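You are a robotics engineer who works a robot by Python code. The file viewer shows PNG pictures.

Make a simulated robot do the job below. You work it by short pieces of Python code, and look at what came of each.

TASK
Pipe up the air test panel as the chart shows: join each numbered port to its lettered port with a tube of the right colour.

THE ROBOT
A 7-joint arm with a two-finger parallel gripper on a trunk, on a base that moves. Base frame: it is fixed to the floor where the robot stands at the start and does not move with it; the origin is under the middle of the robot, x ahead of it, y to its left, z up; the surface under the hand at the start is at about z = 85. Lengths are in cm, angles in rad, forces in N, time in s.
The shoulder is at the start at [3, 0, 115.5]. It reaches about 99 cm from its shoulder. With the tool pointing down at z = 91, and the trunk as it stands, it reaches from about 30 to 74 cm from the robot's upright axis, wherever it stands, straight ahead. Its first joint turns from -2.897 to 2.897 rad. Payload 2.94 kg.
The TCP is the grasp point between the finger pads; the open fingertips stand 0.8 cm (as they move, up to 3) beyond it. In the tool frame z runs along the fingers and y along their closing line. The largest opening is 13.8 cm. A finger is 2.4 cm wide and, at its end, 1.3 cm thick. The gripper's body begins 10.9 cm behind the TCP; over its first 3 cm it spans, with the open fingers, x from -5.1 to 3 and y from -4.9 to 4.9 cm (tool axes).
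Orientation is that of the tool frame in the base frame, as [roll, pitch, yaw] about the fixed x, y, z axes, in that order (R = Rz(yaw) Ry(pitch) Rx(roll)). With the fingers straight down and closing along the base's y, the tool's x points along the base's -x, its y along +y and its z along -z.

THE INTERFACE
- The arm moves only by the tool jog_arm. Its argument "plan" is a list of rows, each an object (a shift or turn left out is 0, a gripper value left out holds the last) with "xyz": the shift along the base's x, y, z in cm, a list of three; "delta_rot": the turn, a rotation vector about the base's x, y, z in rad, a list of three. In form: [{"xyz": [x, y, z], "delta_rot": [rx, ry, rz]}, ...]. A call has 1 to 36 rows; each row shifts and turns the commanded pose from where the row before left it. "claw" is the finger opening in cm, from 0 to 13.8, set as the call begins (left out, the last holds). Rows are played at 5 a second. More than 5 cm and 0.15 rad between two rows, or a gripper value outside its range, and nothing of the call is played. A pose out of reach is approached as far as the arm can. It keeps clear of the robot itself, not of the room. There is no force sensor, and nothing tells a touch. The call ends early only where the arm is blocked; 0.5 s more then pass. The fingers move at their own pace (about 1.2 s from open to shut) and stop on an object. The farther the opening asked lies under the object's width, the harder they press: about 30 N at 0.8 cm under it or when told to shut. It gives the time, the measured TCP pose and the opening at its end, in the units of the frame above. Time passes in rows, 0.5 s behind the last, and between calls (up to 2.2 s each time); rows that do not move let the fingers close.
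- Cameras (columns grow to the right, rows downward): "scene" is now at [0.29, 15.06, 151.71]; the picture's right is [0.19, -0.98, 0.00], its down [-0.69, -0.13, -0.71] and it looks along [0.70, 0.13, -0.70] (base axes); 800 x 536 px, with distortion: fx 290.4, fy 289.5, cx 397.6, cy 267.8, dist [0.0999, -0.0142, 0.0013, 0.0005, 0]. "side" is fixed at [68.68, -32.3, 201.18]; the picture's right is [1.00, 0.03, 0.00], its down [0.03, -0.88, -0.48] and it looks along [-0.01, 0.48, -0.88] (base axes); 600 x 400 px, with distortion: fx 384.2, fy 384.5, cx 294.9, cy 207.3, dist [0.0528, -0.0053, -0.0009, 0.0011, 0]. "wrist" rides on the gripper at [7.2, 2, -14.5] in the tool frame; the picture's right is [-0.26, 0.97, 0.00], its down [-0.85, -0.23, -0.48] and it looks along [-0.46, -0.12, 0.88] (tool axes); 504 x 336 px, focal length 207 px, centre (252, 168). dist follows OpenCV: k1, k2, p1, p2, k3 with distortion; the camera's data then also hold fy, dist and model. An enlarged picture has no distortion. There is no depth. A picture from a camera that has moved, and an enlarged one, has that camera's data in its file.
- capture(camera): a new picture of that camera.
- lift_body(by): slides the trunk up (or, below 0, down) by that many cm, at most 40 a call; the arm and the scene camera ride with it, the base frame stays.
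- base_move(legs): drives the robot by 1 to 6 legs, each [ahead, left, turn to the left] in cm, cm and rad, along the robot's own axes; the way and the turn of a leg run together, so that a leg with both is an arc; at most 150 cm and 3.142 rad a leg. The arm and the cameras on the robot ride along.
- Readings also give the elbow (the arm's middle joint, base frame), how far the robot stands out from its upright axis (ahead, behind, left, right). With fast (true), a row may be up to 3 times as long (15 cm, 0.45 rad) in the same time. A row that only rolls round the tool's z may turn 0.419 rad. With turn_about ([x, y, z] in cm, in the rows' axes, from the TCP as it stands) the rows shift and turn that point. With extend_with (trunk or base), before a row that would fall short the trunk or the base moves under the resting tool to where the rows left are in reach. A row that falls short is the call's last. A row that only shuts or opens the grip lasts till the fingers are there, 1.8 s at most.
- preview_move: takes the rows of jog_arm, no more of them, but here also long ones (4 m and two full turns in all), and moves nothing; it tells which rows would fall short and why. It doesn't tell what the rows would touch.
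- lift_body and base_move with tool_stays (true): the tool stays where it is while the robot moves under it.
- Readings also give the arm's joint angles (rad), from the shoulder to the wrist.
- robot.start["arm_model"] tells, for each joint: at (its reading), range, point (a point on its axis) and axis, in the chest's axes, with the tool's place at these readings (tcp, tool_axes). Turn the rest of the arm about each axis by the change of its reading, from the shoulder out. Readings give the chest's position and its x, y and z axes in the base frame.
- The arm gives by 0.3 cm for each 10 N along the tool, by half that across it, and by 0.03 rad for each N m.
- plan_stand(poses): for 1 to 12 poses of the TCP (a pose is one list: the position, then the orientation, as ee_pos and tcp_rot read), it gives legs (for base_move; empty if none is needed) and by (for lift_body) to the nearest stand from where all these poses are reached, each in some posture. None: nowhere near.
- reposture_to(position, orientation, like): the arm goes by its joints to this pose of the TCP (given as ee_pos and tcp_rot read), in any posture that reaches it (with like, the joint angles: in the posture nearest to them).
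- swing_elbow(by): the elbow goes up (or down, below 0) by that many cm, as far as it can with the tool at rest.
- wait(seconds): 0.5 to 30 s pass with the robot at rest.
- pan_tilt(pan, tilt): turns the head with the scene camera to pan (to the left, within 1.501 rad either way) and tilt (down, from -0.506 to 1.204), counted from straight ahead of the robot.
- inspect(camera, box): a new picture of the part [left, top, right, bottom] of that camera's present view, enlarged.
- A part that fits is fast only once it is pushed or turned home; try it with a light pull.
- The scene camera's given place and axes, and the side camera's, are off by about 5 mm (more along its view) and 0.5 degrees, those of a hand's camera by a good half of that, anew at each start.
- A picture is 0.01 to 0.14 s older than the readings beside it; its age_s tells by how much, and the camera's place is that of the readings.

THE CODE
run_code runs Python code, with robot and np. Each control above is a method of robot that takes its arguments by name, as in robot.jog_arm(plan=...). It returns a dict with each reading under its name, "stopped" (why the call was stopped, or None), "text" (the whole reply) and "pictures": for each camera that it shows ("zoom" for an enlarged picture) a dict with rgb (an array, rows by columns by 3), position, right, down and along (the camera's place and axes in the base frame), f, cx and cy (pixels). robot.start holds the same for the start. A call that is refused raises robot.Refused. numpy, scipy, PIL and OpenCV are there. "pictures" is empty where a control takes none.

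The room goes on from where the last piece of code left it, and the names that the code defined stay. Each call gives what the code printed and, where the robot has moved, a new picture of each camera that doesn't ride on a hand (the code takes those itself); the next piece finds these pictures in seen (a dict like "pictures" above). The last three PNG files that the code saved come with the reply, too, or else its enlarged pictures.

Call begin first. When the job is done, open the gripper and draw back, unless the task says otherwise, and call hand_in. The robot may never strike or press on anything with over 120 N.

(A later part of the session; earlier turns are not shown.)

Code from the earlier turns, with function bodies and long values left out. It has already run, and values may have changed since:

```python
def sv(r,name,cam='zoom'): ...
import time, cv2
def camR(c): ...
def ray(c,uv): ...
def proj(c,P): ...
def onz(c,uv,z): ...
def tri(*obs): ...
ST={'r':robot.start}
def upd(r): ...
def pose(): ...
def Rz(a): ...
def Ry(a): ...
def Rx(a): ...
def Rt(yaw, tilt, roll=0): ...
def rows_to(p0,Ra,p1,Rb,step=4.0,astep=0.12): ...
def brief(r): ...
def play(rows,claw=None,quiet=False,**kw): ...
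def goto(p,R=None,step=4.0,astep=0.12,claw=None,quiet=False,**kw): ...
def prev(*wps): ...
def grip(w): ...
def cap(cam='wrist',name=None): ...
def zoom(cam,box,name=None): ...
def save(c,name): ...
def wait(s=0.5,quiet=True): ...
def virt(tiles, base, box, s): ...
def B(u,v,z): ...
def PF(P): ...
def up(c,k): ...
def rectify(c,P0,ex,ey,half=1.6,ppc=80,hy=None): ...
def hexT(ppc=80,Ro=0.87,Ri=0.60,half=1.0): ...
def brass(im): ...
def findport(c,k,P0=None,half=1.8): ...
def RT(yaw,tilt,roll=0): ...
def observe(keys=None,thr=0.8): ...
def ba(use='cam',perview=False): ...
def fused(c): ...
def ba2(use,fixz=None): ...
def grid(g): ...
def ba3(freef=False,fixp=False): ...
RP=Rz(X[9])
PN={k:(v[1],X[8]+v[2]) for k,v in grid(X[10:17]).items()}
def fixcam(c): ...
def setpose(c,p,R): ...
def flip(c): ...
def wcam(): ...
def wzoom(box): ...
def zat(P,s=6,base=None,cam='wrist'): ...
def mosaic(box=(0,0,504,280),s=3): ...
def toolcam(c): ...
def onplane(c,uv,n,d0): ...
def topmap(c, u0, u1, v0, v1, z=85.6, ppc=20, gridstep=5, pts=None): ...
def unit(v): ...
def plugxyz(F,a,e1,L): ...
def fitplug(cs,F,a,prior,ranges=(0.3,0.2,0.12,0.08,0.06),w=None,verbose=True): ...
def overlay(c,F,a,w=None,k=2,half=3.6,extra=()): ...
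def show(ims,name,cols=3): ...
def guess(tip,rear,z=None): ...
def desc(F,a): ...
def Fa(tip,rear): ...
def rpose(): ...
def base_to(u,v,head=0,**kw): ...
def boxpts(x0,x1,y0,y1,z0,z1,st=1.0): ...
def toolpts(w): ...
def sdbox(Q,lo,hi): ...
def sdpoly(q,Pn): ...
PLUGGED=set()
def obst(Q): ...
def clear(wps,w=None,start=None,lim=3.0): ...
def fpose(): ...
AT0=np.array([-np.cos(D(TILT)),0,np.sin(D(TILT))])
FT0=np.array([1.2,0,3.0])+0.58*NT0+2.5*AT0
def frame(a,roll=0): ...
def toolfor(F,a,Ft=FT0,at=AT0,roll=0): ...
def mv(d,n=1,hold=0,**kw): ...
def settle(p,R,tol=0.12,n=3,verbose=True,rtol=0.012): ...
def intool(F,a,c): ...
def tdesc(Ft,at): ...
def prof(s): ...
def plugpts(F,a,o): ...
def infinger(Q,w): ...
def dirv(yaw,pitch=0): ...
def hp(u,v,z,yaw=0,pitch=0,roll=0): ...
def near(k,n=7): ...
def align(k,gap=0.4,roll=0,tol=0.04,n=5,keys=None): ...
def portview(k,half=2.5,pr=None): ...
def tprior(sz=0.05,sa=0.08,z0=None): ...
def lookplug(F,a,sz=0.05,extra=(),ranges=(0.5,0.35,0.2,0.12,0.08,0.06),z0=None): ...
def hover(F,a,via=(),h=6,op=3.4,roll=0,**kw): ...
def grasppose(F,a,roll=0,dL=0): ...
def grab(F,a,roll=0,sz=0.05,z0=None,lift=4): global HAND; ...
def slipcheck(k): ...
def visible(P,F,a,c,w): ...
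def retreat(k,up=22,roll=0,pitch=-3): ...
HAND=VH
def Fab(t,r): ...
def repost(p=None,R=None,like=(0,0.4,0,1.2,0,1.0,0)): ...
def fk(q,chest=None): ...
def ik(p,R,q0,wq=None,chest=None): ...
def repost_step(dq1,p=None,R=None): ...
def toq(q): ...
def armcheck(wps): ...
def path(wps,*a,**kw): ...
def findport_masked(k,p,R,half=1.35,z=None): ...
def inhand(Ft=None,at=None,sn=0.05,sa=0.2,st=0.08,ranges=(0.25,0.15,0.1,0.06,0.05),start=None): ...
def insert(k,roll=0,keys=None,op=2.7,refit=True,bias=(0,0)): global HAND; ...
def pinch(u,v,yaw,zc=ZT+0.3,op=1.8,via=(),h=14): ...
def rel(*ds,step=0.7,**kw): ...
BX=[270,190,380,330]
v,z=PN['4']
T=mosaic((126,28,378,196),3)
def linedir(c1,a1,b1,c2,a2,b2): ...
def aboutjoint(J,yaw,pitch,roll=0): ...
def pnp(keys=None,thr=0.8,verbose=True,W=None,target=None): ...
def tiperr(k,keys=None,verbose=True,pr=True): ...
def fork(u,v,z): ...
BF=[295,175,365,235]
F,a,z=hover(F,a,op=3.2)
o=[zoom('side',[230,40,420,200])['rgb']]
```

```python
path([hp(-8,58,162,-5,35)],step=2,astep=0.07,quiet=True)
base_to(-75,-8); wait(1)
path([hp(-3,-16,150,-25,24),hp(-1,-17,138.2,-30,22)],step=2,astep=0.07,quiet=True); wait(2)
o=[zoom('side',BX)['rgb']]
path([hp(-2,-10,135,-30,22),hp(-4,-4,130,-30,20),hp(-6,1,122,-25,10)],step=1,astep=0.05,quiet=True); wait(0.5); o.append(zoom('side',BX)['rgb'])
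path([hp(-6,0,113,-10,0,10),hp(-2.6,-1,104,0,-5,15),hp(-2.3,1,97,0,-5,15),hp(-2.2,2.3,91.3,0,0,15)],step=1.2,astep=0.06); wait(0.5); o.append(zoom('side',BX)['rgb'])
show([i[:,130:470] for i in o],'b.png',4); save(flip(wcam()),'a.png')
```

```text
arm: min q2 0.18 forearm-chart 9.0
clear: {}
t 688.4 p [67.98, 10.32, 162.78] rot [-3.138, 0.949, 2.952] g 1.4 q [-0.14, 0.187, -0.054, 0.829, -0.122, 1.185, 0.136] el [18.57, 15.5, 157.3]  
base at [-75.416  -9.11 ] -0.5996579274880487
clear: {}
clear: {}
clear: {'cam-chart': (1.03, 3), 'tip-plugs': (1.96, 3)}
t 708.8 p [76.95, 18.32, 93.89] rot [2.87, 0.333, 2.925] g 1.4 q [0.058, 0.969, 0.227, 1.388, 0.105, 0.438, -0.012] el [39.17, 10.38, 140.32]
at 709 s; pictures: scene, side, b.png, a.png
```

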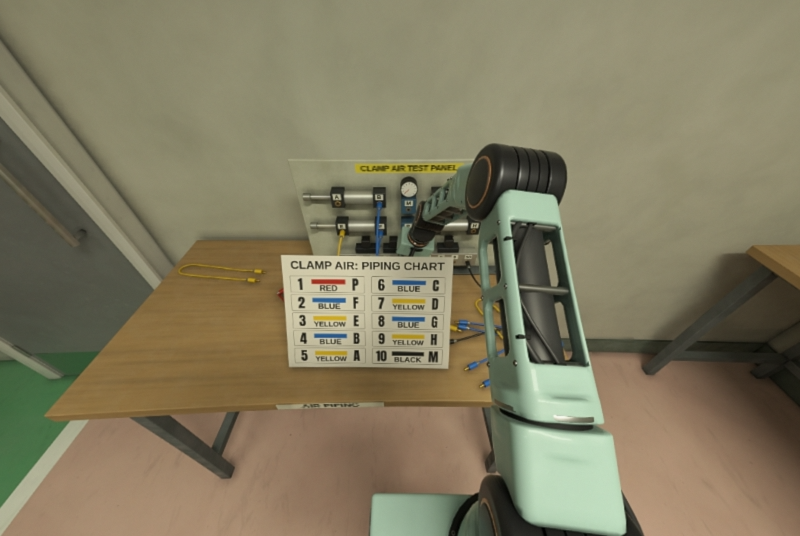

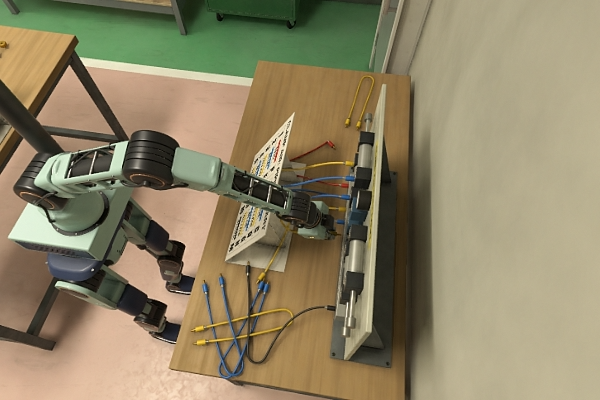

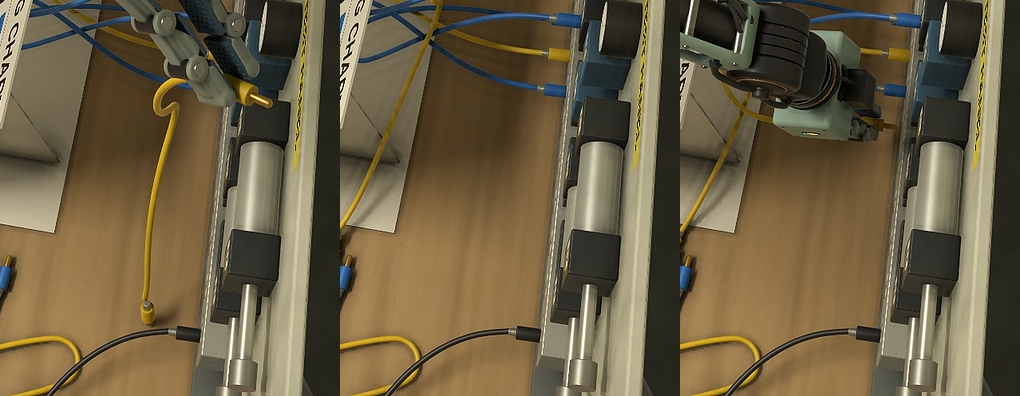

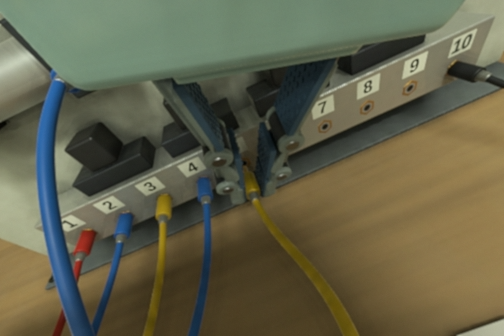

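```python
show([zat(B(-5,2,91),2.5)['rgb'],zoom('side',[240,190,350,300])['rgb'][:,50:550],zat(B(-24,-13,86),7,cam='scene')['rgb'][100:450,150:650]],'a.png')
```

```text
at 709 s; pictures: a.png
```

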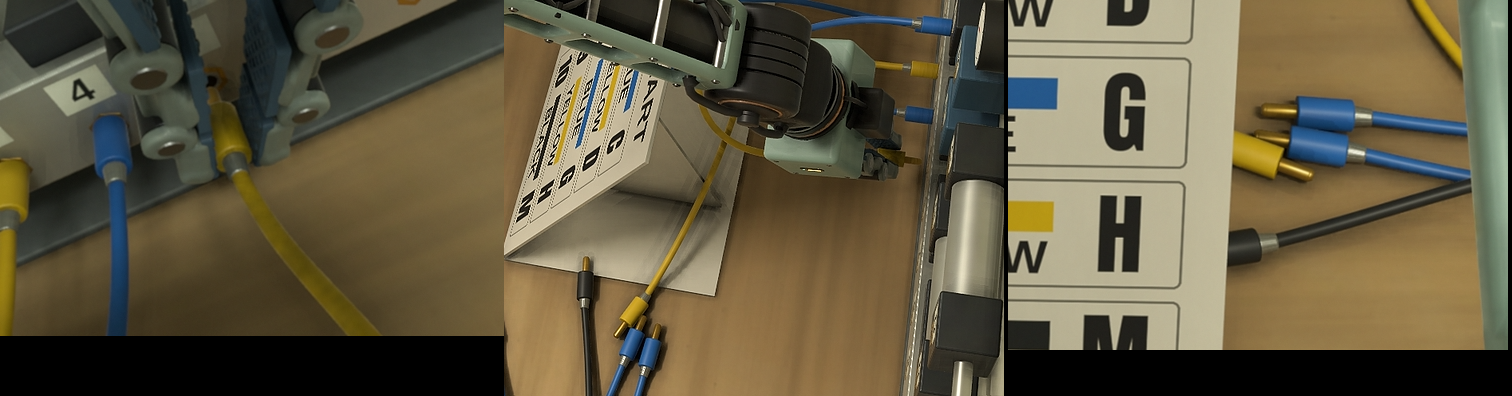

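```python
path([hp(-2.3,1,97,0,-5,15),hp(-2.6,-1,104,0,-5,15),hp(-4,-1,113,0,0,5),hp(-2,-4,124,0,10),hp(0,-10,134,0,20),hp(0,-14,140,0,22)],step=1.5,astep=0.06,quiet=True); wait(2)
path([hp(0,-14,138.2,0,22)],step=1,quiet=True); wait(1)
o=[zoom('side',BX)['rgb']]
path([hp(-1,-8,135,0,22),hp(-2.5,-3,130,0,20)],step=1,astep=0.05,quiet=True); wait(0.5); o.append(zoom('side',BX)['rgb'])
show([i[:,130:470] for i in o],'b.png',4)
```

```text
clear: {'cam-chart': (1.0, 0)}
clear: {}
clear: {}
at 727 s; pictures: scene, side, b.png
```

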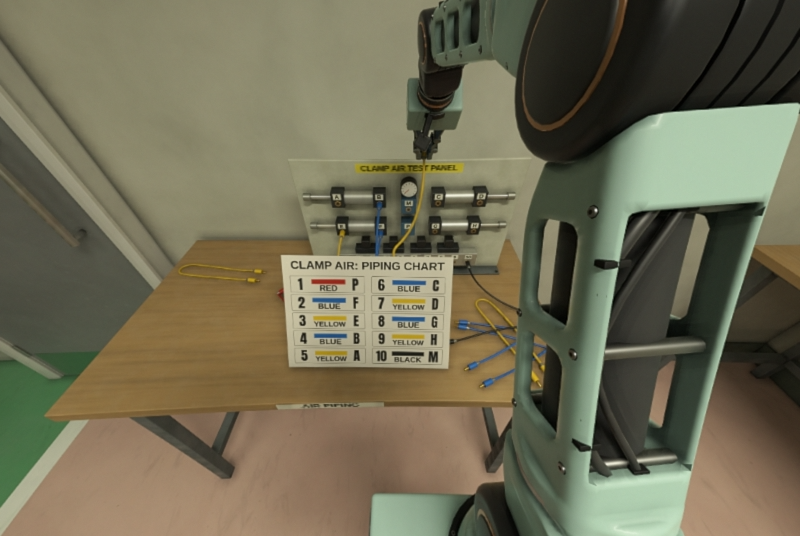

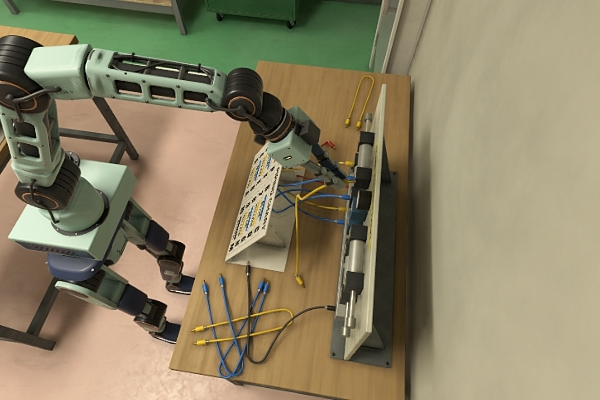

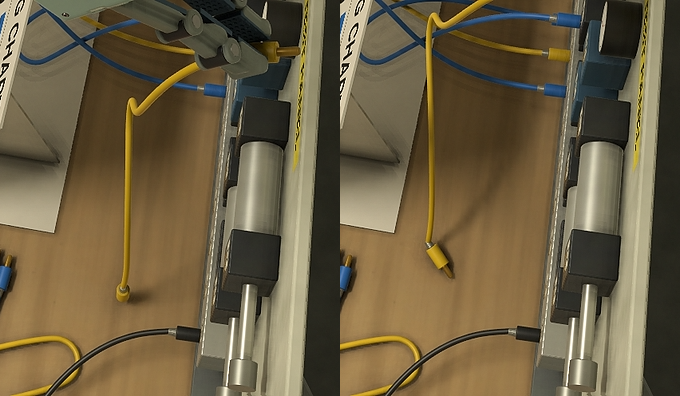

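```python
path([hp(-4.5,2,122,8,10,15)],step=1,astep=0.05,quiet=True); wait(0.5); o=[zoom('side',BX)['rgb']]
path([hp(-5,1,113,5,0,15)],step=1,astep=0.05,quiet=True); wait(0.5); o.append(zoom('side',BX)['rgb'])
path([hp(-2.6,-1,104,0,-5,15),hp(-2.3,1,97,0,-5,15),hp(-2.2,2.3,91.3,0,0,15)],step=1.2,astep=0.06); wait(0.5); o.append(zoom('side',BX)['rgb'])
show([i[:,130:470] for i in o]+[flip(wcam())['rgb']],'b.png',4)
```

```text
clear: {}
clear: {}
clear: {'cam-chart': (1.03, 2), 'tip-plugs': (1.96, 2)}
t 736.8 p [76.84, 18.3, 93.68] rot [2.863, 0.333, 2.925] g 1.4 q [0.04, 0.963, 0.197, 1.396, 0.18, 0.436, -0.072] el [39.26, 10.76, 139.94]
at 737 s; pictures: scene, side
```

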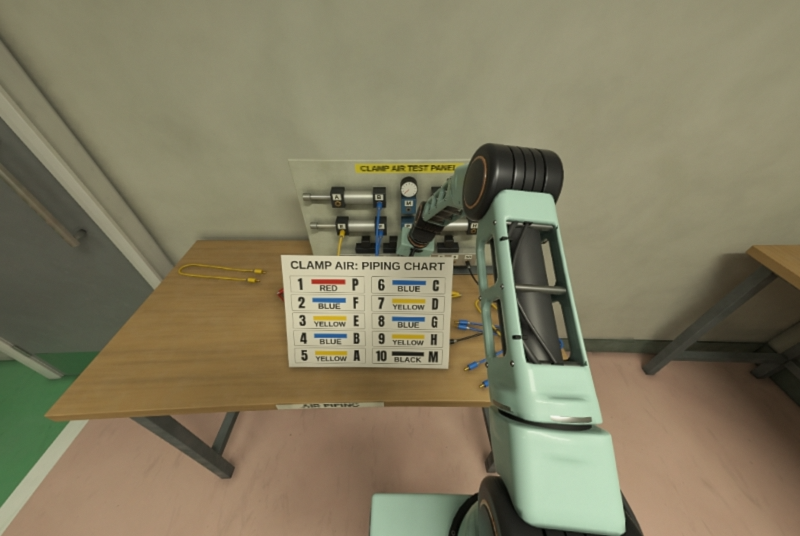

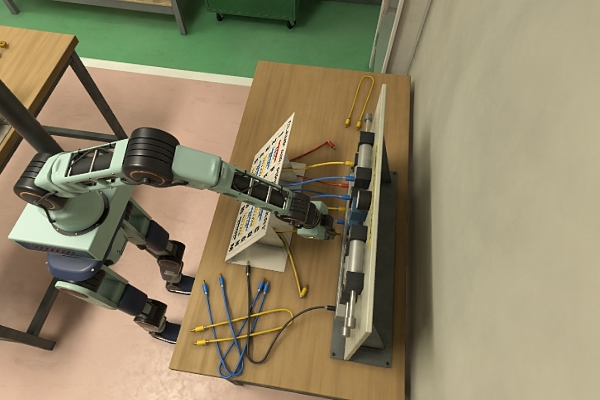

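```python
insert('5',roll=15,keys=['6','7','8','9','P','G'],op=2.5)
v,z=PN['5']
path([hp(-1.0,v-0.8,z+2.9,roll=15),hp(-1.8,v-3,z+7,0,-4,15),hp(-2.2,v-6,z+14,0,-5,10),hp(-6,v-16,z+19,0,-12,0)],step=1.5,quiet=True,check=None)
grip(8); wait(0.5)
T=mosaic((84,0,420,224),3); topmap(T,-22,2,-30,8,z=85.7,ppc=20,gridstep=2).save('b.png')
```

```text
fit n 51 med err 0.006 out 0 sd [0.027 0.01  0.052 0.006 0.006]
Ft [-1.3   0.02  3.17] tilt 18.8 yaw 0.2 tip [-2.63  0.02  3.62]
  tip [-0.24  0.04 -0.01] y-0.1 p1.0 n 4 tries 1 port seen at [0.   0.01 0.01] 0.99
  tip [-0.    0.01  0.1 ] y-0.1 p1.0 n 4   lag 0.07
  tip [ 0.24  0.01 -0.01] y0.0 p1.0 n 3   lag 0.12
  tip [ 0.36  0.05 -0.09] y0.1 p0.7 n 3   lag 0.31
  tip [ 0.67  0.04 -0.09] y0.2 p0.5 n 3   lag 0.43 slip 0.08
  tip [ 0.76  0.08 -0.19] y0.4 p0.0 n 3   lag 0.79 slip 0.09
  tip [ 0.89  0.06 -0.26] y0.5 p-0.5 n 3   lag 1.01 slip 0.08
  tip [ 1.02  0.1  -0.27] y0.5 p-0.6 n 3   lag 1.08 slip -0.02
  tip [ 1.07  0.1  -0.3 ] y0.4 p-0.7 n 3   lag 1.18 slip -0.02
  tip [ 1.34  0.06 -0.31] y0.5 p-0.7 n 3   lag 1.01 slip -0.08
Traceback (most recent call last):
  File "code92", line 1, in <module>
    insert('5',roll=15,keys=['6','7','8','9','P','G'],op=2.5)
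    ~~~~~~^^^^^^^^^^^^^^^^^^^^^^^^^^^^^^^^^^^^^^^^^^^^^^^^^^^
  File "code66", line 37, in insert
    if e[0]+sl<1.33: show(o+[portview(k,pr=(p,R))],'a.png'); raise RuntimeError('not home')
                                                             ^^^^^^^^^^^^^^^^^^^^^^^^^^^^^^
RuntimeError: not home
at 747 s; pictures: scene, side, a.png
```

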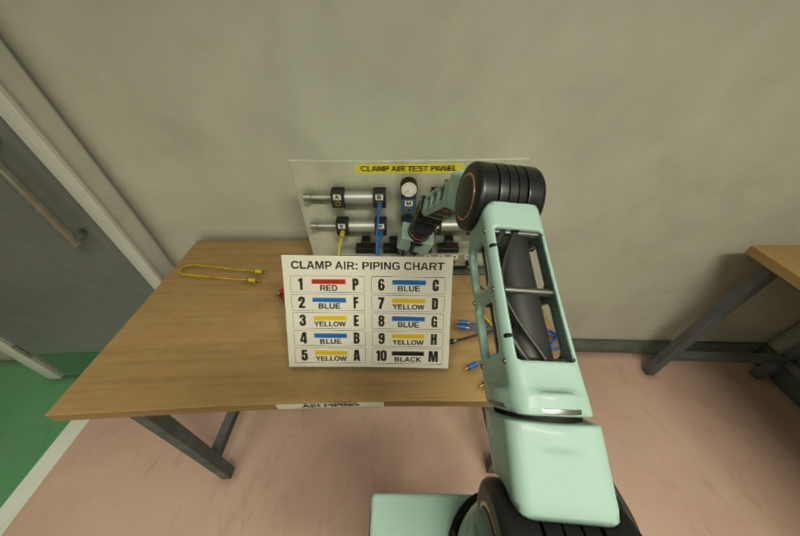

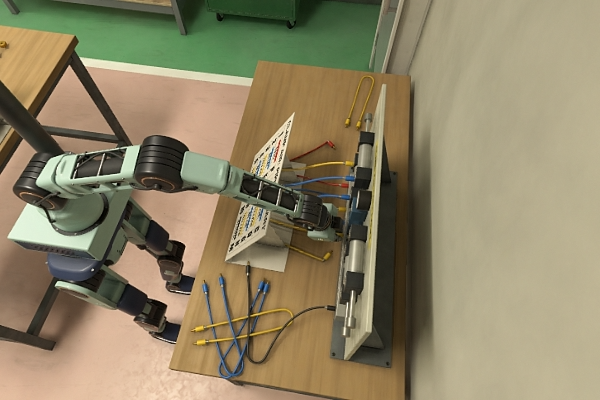

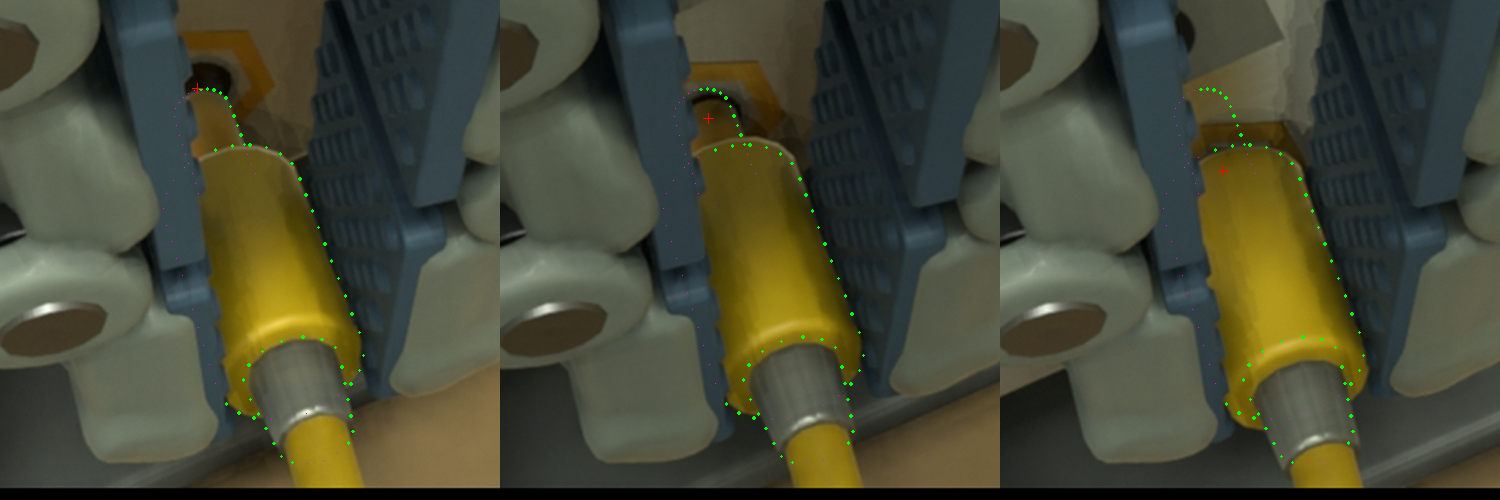

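```python
K5=['6','7','8','9','P','G']
mv((-0.9,0,0.1),3,1); e,p,R=tiperr('5',K5,False); print()
grip(2.5); wait(0.5)
def seat(k,keys,pr=None,prior_s=0.5):
    # measure a plug that sits in port k: returns the gap between sleeve and port face
    p,R=pr or pnp(keys,verbose=False)[:2]; F0=B(-0.05,*PN[k]); a0=RP[:,0]; z=setpose(zat(F0-1.3*a0,6),p,R); z['w']=ST['r']['grip_width']; z['nopin']=True
    pri=lambda F,a: np.r_[((F+0.7*a-F0)@RP[:,1:])/0.02,(F-F0)@a0/prior_s,(a@RP[:,1:])/0.06]
    F,a=fitplug([z],F0,a0,pri,(0.35,0.25,0.15,0.08,0.05),verbose=False); print('seat',k,desc(F,a)); return F,a,z
F,a,z=seat('5',K5); o=[overlay(z,F,a,half=2.5)]
F4,a4,z4=seat('4',K5); o.append(overlay(z4,F4,a4,half=2.5)); F3,a3,z3=seat('3',K5); o.append(overlay(z3,F3,a3,half=2.5))
show(o,'a.png')
```

```text
tip [ 1.45  0.03 -0.03] y-0.0 p1.0 n 3
t 748.8 p [79.01, 17.88, 93.68] rot [2.86, 0.331, 2.928] g 2.48 q [0.031, 1.019, 0.187, 1.276, 0.173, 0.501, -0.065] el [40.58, 11.05, 138.49]  
seat 5 F [-0.06  2.3  91.11] yaw -0.3 pitch 3.2
seat 4 F [ 0.04  6.9  91.13] yaw -0.7 pitch 1.3
seat 3 F [ 0.11 11.51 91.12] yaw -1.8 pitch 2.4
at 749 s; pictures: scene, side, a.png
```

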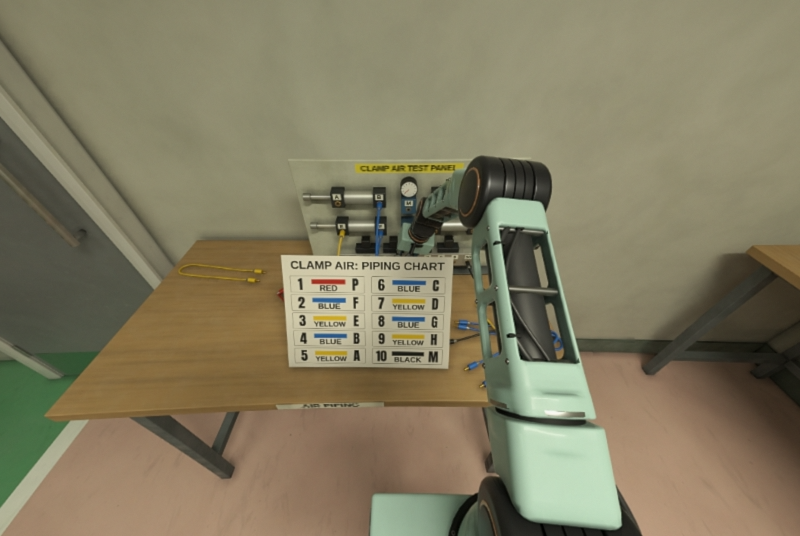

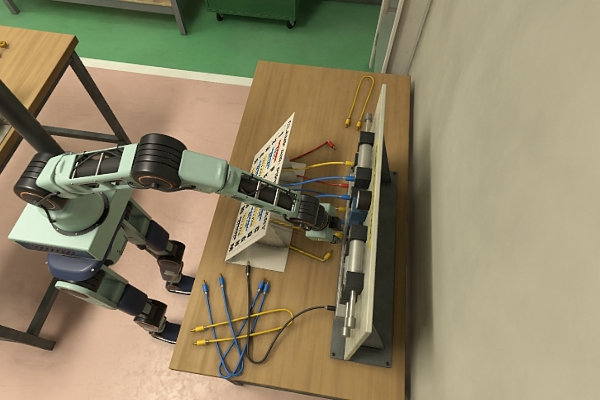

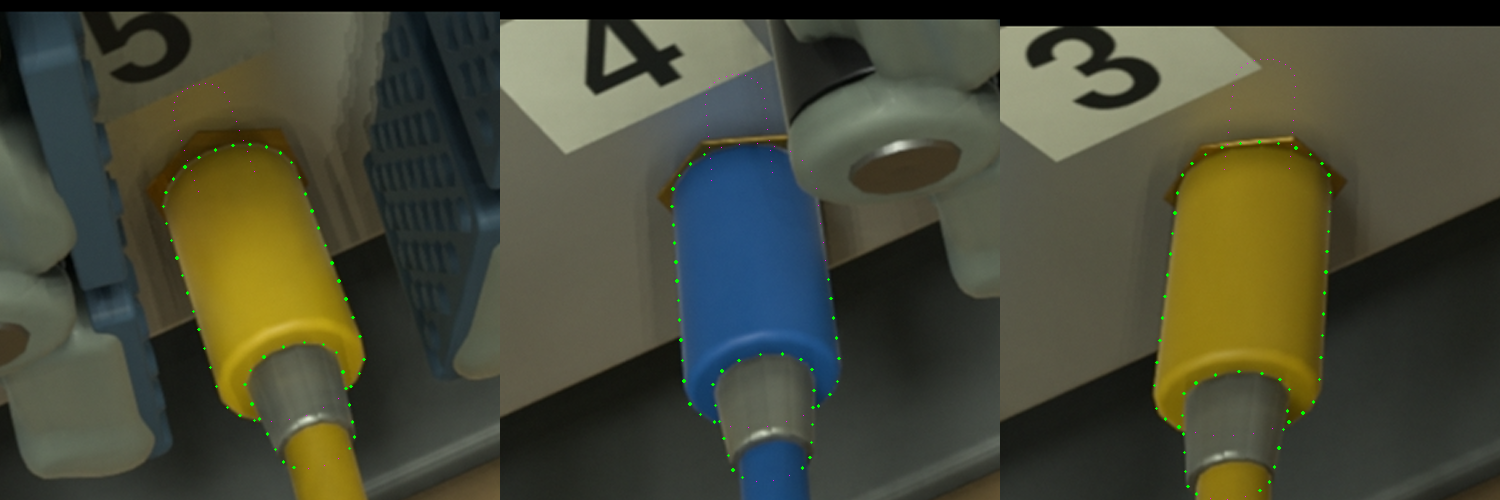

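```python
def repush(k,keys,roll,push=0.6,op=2.5):
    global HAND
    HAND=(FT0.copy(),AT0.copy())
    for i in range(5):
        p,R,n=pnp(keys,verbose=False); e=PF(p+R@FT0)-np.array([-0.1,*PN[k]])
        if np.abs(e).max()<0.07: break
        mv(-0.7*e,1,1)
    print('before closing',e.round(2)); grip(0); p,R,n=pnp(keys,verbose=False); u0=PF(p+R@FT0)
    for d in (0.3,push-0.3,-push-0.15,0.2):
        mv((d,0,0),2,1); p,R,n=pnp(keys,verbose=False); print(d,(PF(p+R@FT0)-u0).round(2))
    grip(op); wait(0.5)
repush('5',K5,15,0.7)
F,a,z=seat('5',K5); o=[overlay(z,F,a,half=2.5)]; F4,a4,z4=seat('4',K5); o.append(overlay(z4,F4,a4,half=2.5)); show(o,'a.png')
```

```text
before closing [0.   0.01 0.  ]
t 751.6 p [78.98, 17.78, 93.77] rot [2.86, 0.331, 2.926] g 1.42 q [0.033, 1.016, 0.187, 1.281, 0.173, 0.499, -0.065] el [40.62, 11.05, 138.52]  
0.3 [-0.01 -0.    0.01]
0.39999999999999997 [ 0.09 -0.01 -0.  ]
-0.85 [ 0.09 -0.03  0.04]
0.2 [ 0.11 -0.04  0.04]
t 755.0 p [78.95, 17.75, 93.79] rot [2.858, 0.335, 2.925] g 2.5 q [0.035, 1.014, 0.188, 1.288, 0.173, 0.492, -0.066] el [40.31, 11.08, 138.57]  
seat 5 F [ 0.1   2.29 91.11] yaw 0.2 pitch 3.2
seat 4 F [ 0.05  6.9  91.12] yaw -0.7 pitch 1.3
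at 756 s; pictures: scene, side, a.png
```

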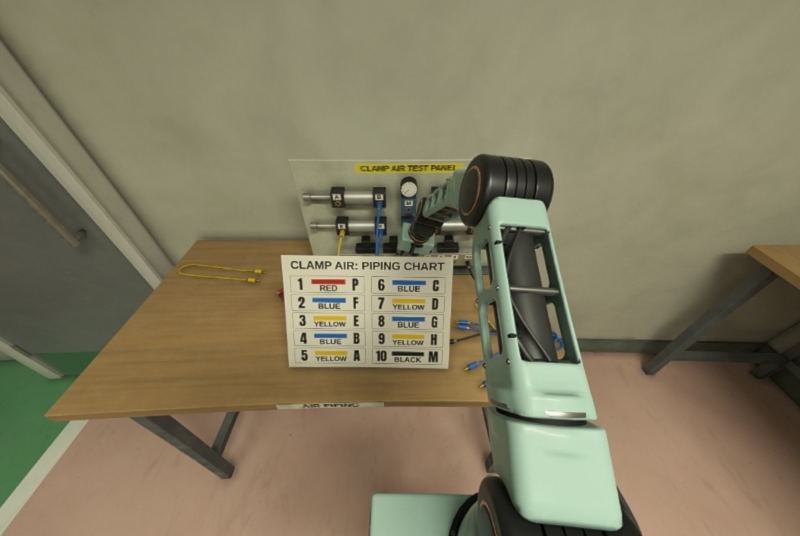

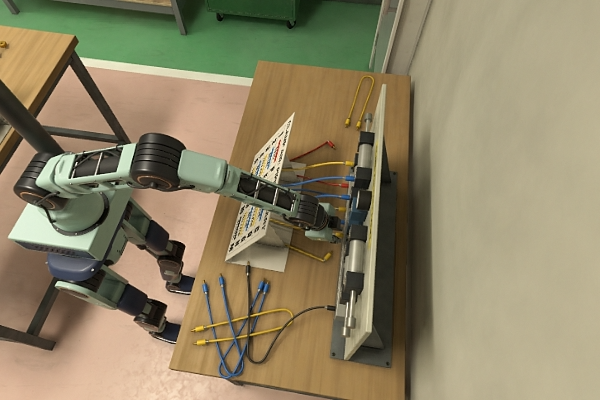

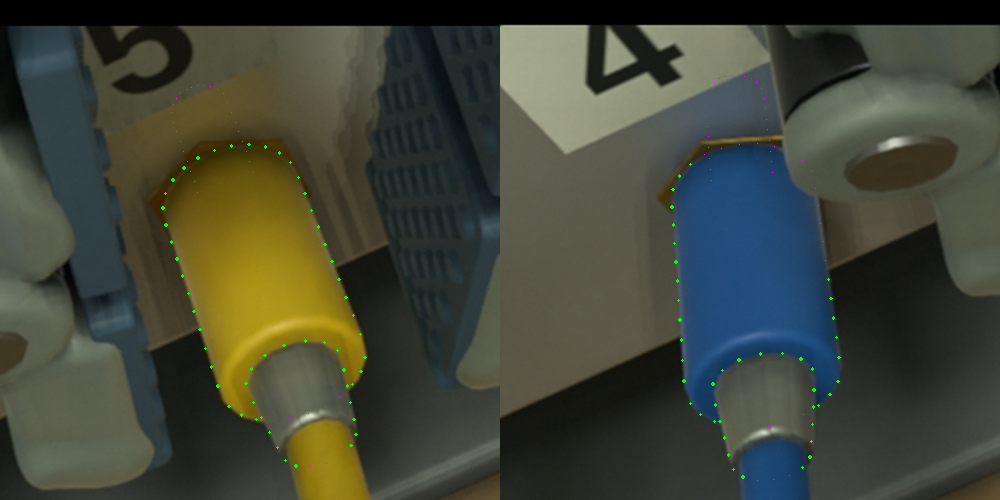

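```python
PLUGGED.add('5')
v,z=PN['5']
path([hp(-1.0,v-0.8,z+2.9,roll=15),hp(-1.8,v-3,z+7,0,-4,15),hp(-2.2,v-6,z+14,0,-5,10),hp(-4,v-7,z+19,0,-5,0)],step=1.5,quiet=True,check=None)
grip(13.8); wait(0.5)
T=mosaic((84,0,420,224),3); topmap(T,-16,2,-20,8,z=85.7,ppc=20,gridstep=2).save('b.png')
path([(B(-9,2,122),RT(-25,15))],quiet=True); wait(0.7)
def seats(ks):
    p,R,n=pnp(); W=wcam(); o=[]
    for k in ks:
        F,a,z=seat(k,None,(p,R)); o.append(cv2.resize(overlay(z,F,a,half=2.5),(300,300),interpolation=cv2.INTER_AREA))
    return o
o=seats(['B','F','E','1','2','3','4','5']); show(o,'a.png',4)
```

```text
t 760.9 p [74.5, 12.07, 112.83] rot [-3.139, 0.26, 3.019] g 13.78 q [-0.08, 0.684, 0.012, 1.246, -0.035, 0.951, 0.096] el [33.6, 14.68, 148.46]  
clear: {'fing2-plugs': (1.95, 0), 'tip-plugs': (1.6, 0)}
pnp ['6', '7', '8', '9', 'A', 'C', 'D', 'G', 'H', 'P', 'M'] d(uvz) [-0.007 -0.039 -0.023] rms 0.2
seat B F [  0.01   8.5  114.01] yaw 0.2 pitch 2.4
seat F F [ -0.01   8.52 104.01] yaw -0.2 pitch 2.3
seat E F [  0.13  20.53 103.98] yaw -1.4 pitch 4.6
seat 1 F [ 0.07 20.7  91.1 ] yaw -0.5 pitch 3.1
seat 2 F [-0.01 16.1  91.12] yaw -0.2 pitch 1.9
seat 3 F [ 0.1 11.5 91.1] yaw -0.4 pitch 3.4
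seat 4 F [ 0.01  6.89 91.12] yaw 0.2 pitch 1.6
seat 5 F [ 0.1   2.28 91.09] yaw 1.0 pitch 4.7
at 763 s; pictures: scene, side, b.png, a.png
```

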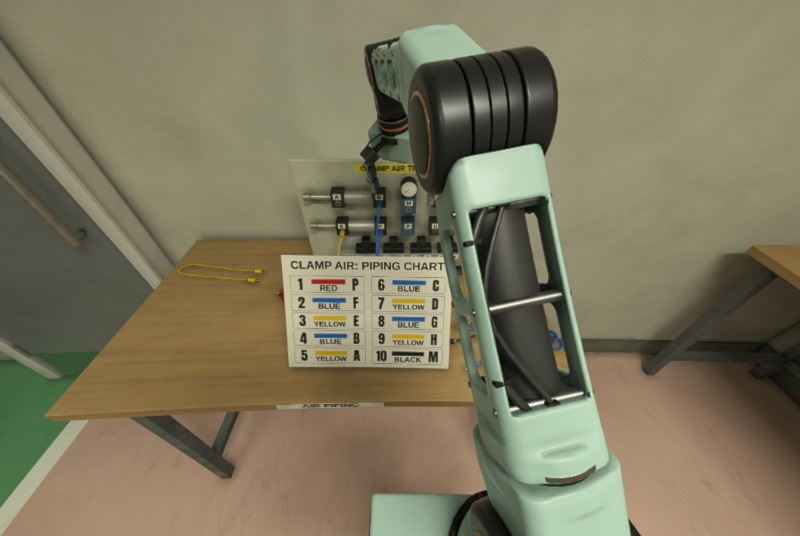

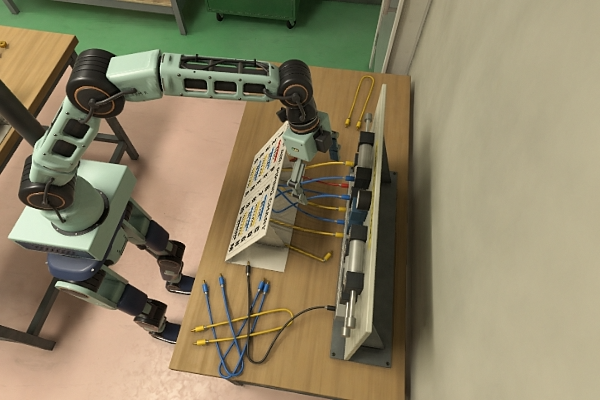

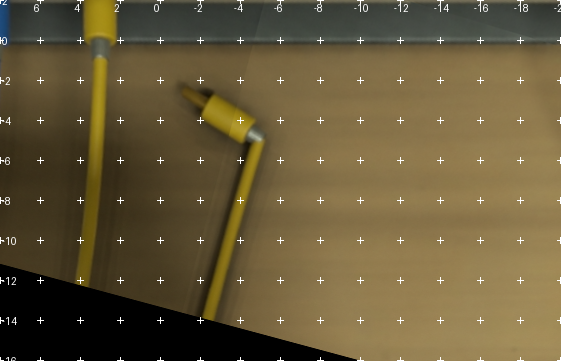

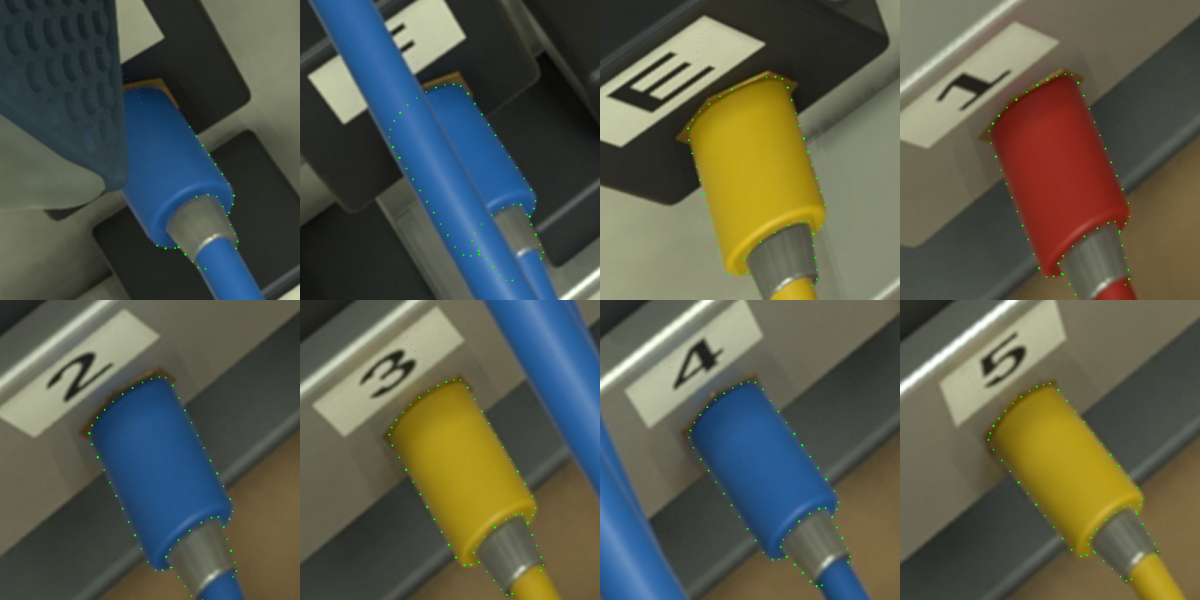

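```python
def sideseat(k):
    z=zat(B(-1.5,*PN[k]),12,cam='side'); return rectify(z,B(-1.5,*PN[k]),RP[:,0],-RP[:,1],2.5,70,1.1)
path([(B(-14,-14,126),RT(-10,10))],quiet=True)
ks=['1','2','3','4','5','10','E','F','B']; ims=[sideseat(k) for k in ks]
for i in ims:
    for u in (0,-2.4,-3.2): x=int(round((u+4.0)*70)); i[:12,x]=(255,0,0); i[-12:,x]=(255,0,0)
show([np.vstack(ims[:5]),np.vstack(ims[5:])],'a.png')
```

```text
clear: {}
at 765 s; pictures: scene, side, a.png
```

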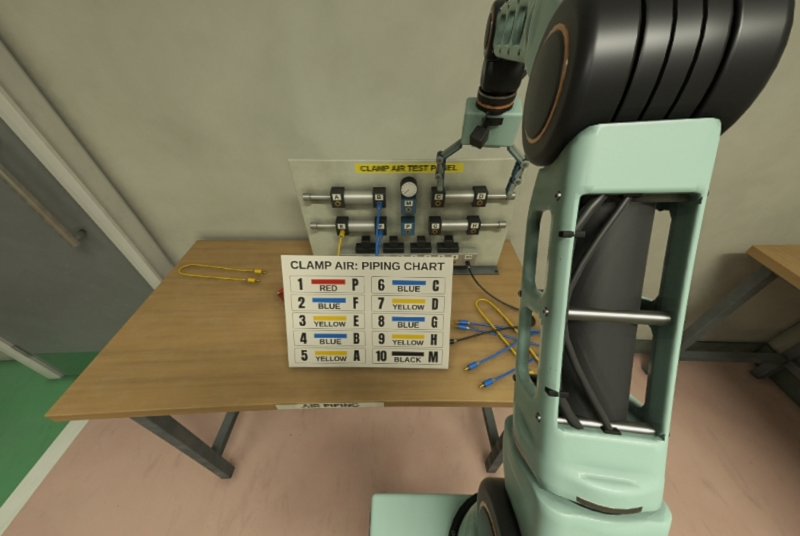

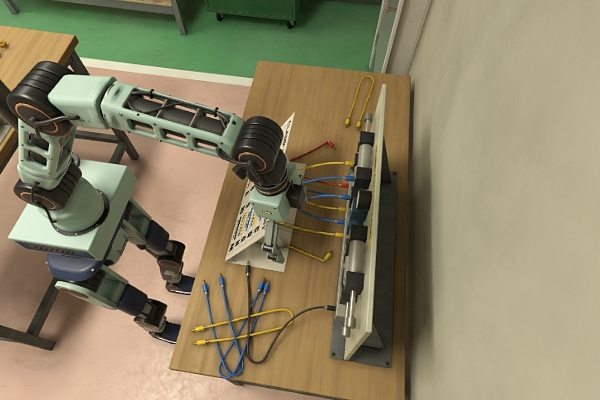

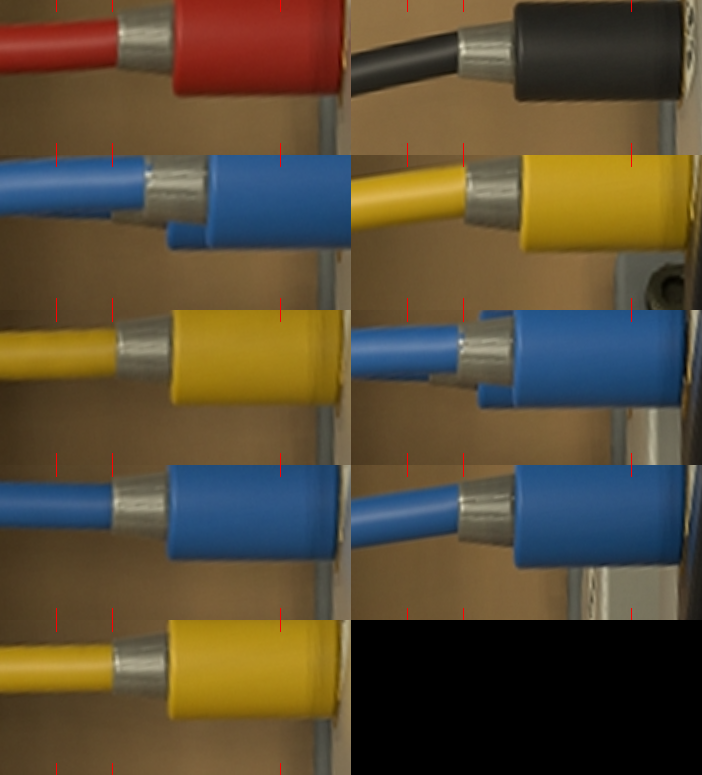

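```python
def repush(k,keys,roll,pushes=(0.45,0.25,0.2),op=2.4):
    global HAND
    HAND=(FT0.copy(),AT0.copy())
    for i in range(6):
        p,R,n=pnp(keys,verbose=False); e=PF(p+R@FT0)-np.array([-0.15,*PN[k]])
        if np.abs(e).max()<0.08: break
        mv(-0.7*e,1,1)
    F0=seat(k,keys,(p,R))[0]
    print('before closing',e.round(2),n); play([{'xyz':[0,0,0]}],claw=0,quiet=True); print('grip',ST['r']['grip_width']); p,R,n=pnp(keys,verbose=False); u0=PF(p+R@FT0)
    if ST['r']['grip_width']>1.55: grip(op); raise RuntimeError('bad grip')
    for d in pushes:
        mv((d,0,0),2,1); p,R,n=pnp(keys,verbose=False); m=PF(p+R@FT0)-u0; print(d,m.round(2),end='; ')
    mv((m[0]-sum(pushes)-0.17,0,0),2,1); p,R,n=pnp(keys,verbose=False); print('pull',(PF(p+R@FT0)-u0).round(2)); mv((0.2,0,0),1,1)
    play([{'xyz':[0,0,0]}],claw=op,quiet=True); wait(0.5); F,a,z=seat(k,keys); return overlay(z,F,a,half=2.5)
HAND=(FT0.copy(),AT0.copy())
base_to(-75,4)
v,z=PN['B']; path([hp(-3,v,z+8),hp(-0.6,v,z+3)],claw=2.6,step=2,quiet=True); settle(*hp(-0.6,v,z+3),verbose=False)
path([hp(-0.25,v,z)],step=0.8,quiet=True,check=None)
KB=['A','M','P','C','D','G','H','6','7','8']
o=[repush('B',KB,0)]; retreat('B',8); show(o,'a.png')
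```

```text
t 766.8 p [68.25, 16.67, 126.05] rot [-3.136, 0.177, 2.843] g 13.78 q [0.009, 0.459, -0.082, 1.223, 0.017, 1.283, 0.082] el [28.96, 26.14, 153.5]  
base at [-74.85   4.24] -0.6806846553456269
clear: {'tip-panel': (0.84, 1), 'fing2-panel': (1.48, 1), 'tip-plugs': (1.72, 1)}
seat B F [  0.05   8.5  114.  ] yaw 0.2 pitch 3.2
before closing [0.05 0.05 0.04] 9
grip 1.4
0.45 [0.01 0.   0.02]; 0.25 [0.01 0.   0.04]; 0.2 [ 0.03 -0.02  0.04]; pull [ 0.02 -0.02  0.08]
seat B F [  0.06   8.5  114.01] yaw -0.3 pitch 1.7
clear: {'tip-panel': (1.44, 0)}
at 781 s; pictures: scene, side, a.png
```

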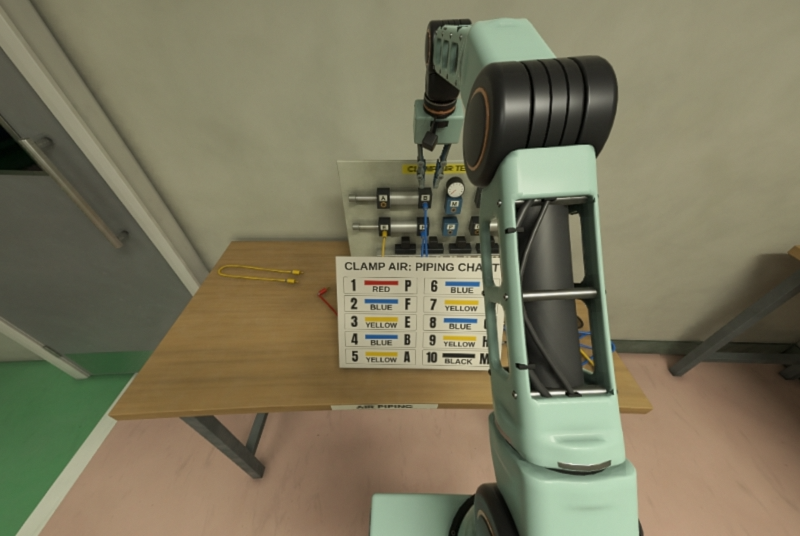

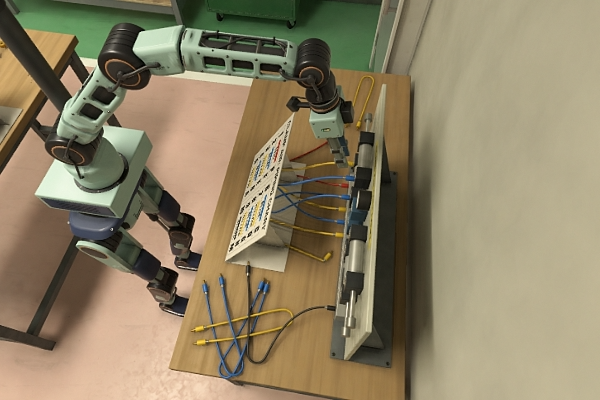

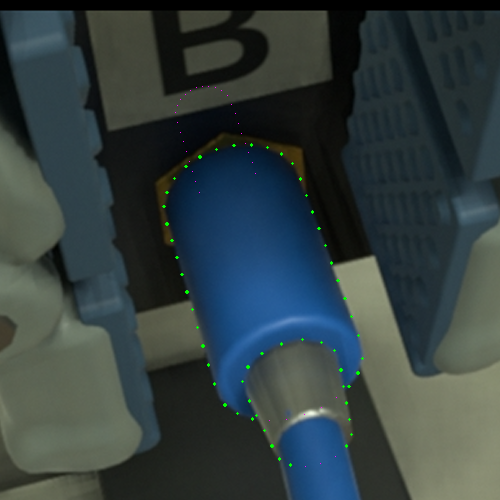

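```python
base_to(-75,-6)
path([(B(-9,-6,120),RT(30,12))],quiet=True,claw=5); wait(0.5)
F,a=Fa((-2.35,-1.1),(-4.95,-5.1)); F,a,z=lookplug(F,a)
F,a,z=hover(F,a,op=2.6); print(armcheck([grasppose(F,a)])); clear([grasppose(F,a)])
grab(F,a,lift=0.5)
J=np.array([-5.3,-5.1,86.2])
path([aboutjoint(J,20,0),aboutjoint(J,-10,0),aboutjoint(J,-28,0)],step=1,astep=0.05,quiet=True); wait(0.5)
path([hp(-2.3,-5,90,-15,-2),hp(-2.2,-4,103,-10,-5),hp(-4,-3,112,-5,0)],step=1.2,astep=0.05)
show([flip(wcam())['rgb'],zoom('side',[270,150,380,290])['rgb'][:,100:500]],'b.png')
```

```text
t 782.3 p [76.54, 14.68, 124.55] rot [3.137, 0.305, 3.022] g 2.35 q [-0.093, 0.644, -0.019, 0.99, -0.003, 1.206, 0.066] el [33.12, 17.63, 149.44]  
base at [-74.913  -6.166] -0.6053364660104812
clear: {}
fit n 83 med err 0.009 out 1 sd [0.017 0.007 0.05  0.004 0.012]
   F [-3.39 -2.37 85.81] yaw 57.9 pitch 2.2
clear: {'fing-panel': (0.71, 0), 'fing2-panel': (0.78, 1), 'tip-panel': (1.32, 0), 'body-panel': (1.29, 1)}
fit n 79 med err 0.007 out 3 sd [0.023 0.022 0.041 0.003 0.007]
   F [-3.28 -2.35 85.75] yaw 57.9 pitch 0.7
(np.float64(1.1371932341517943), np.float64(3.9430640049761543))
clear: {'tip-panel': (1.22, 0), 'fing-panel': (0.52, 0), 'fing2-panel': (0.64, 0), 'body-panel': (0.99, 0), 'tip-table': (0.1, 0), 'fing2-table': (2.27, 0)}
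fit n 77 med err 0.005 out 3 sd [0.028 0.027 0.04  0.003 0.007]
   F [-3.32 -2.41 85.75] yaw 58.0 pitch 0.5
fit n 77 med err 0.006 out 2 sd [0.03  0.029 0.038 0.003 0.006]
   F [-3.37 -2.38 85.76] yaw 58.1 pitch 0.6
   before closing Ft [-1.27  0.02  3.35] tilt 20.0 yaw -0.1
   grip 1.38
fit n 50 med err 0.012 out 0 sd [0.028 0.012 0.053 0.007 0.007]
Ft [-1.34  0.01  3.4 ] tilt 20.6 yaw 0.4 tip [-2.65  0.02  3.9 ]
arm: min q2 1.02 forearm-chart 2.1
clear: {'tip-table': (0.64, 0), 'tip-panel': (1.64, 0), 'fing-panel': (0.65, 0), 'fing2-panel': (1.18, 0), 'body-panel': (1.18, 0), 'wrist-chart': (0.66, 1), 'cam-chart': (1.9, 1)}
clear: {'tip-table': (1.57, 0), 'tip-panel': (1.72, 0), 'fing2-panel': (1.82, 0), 'cam-chart': (1.26, 1), 'body-panel': (1.89, 1)}
t 807.0 p [74.42, 13.9, 114.78] rot [3.141, 0.367, 2.921] g 1.38 q [-0.372, 0.611, -0.436, 1.41, 0.269, 0.813, -0.009] el [31.97, 22.9, 150.29]
at 807 s; pictures: scene, side, a.png, b.png
```

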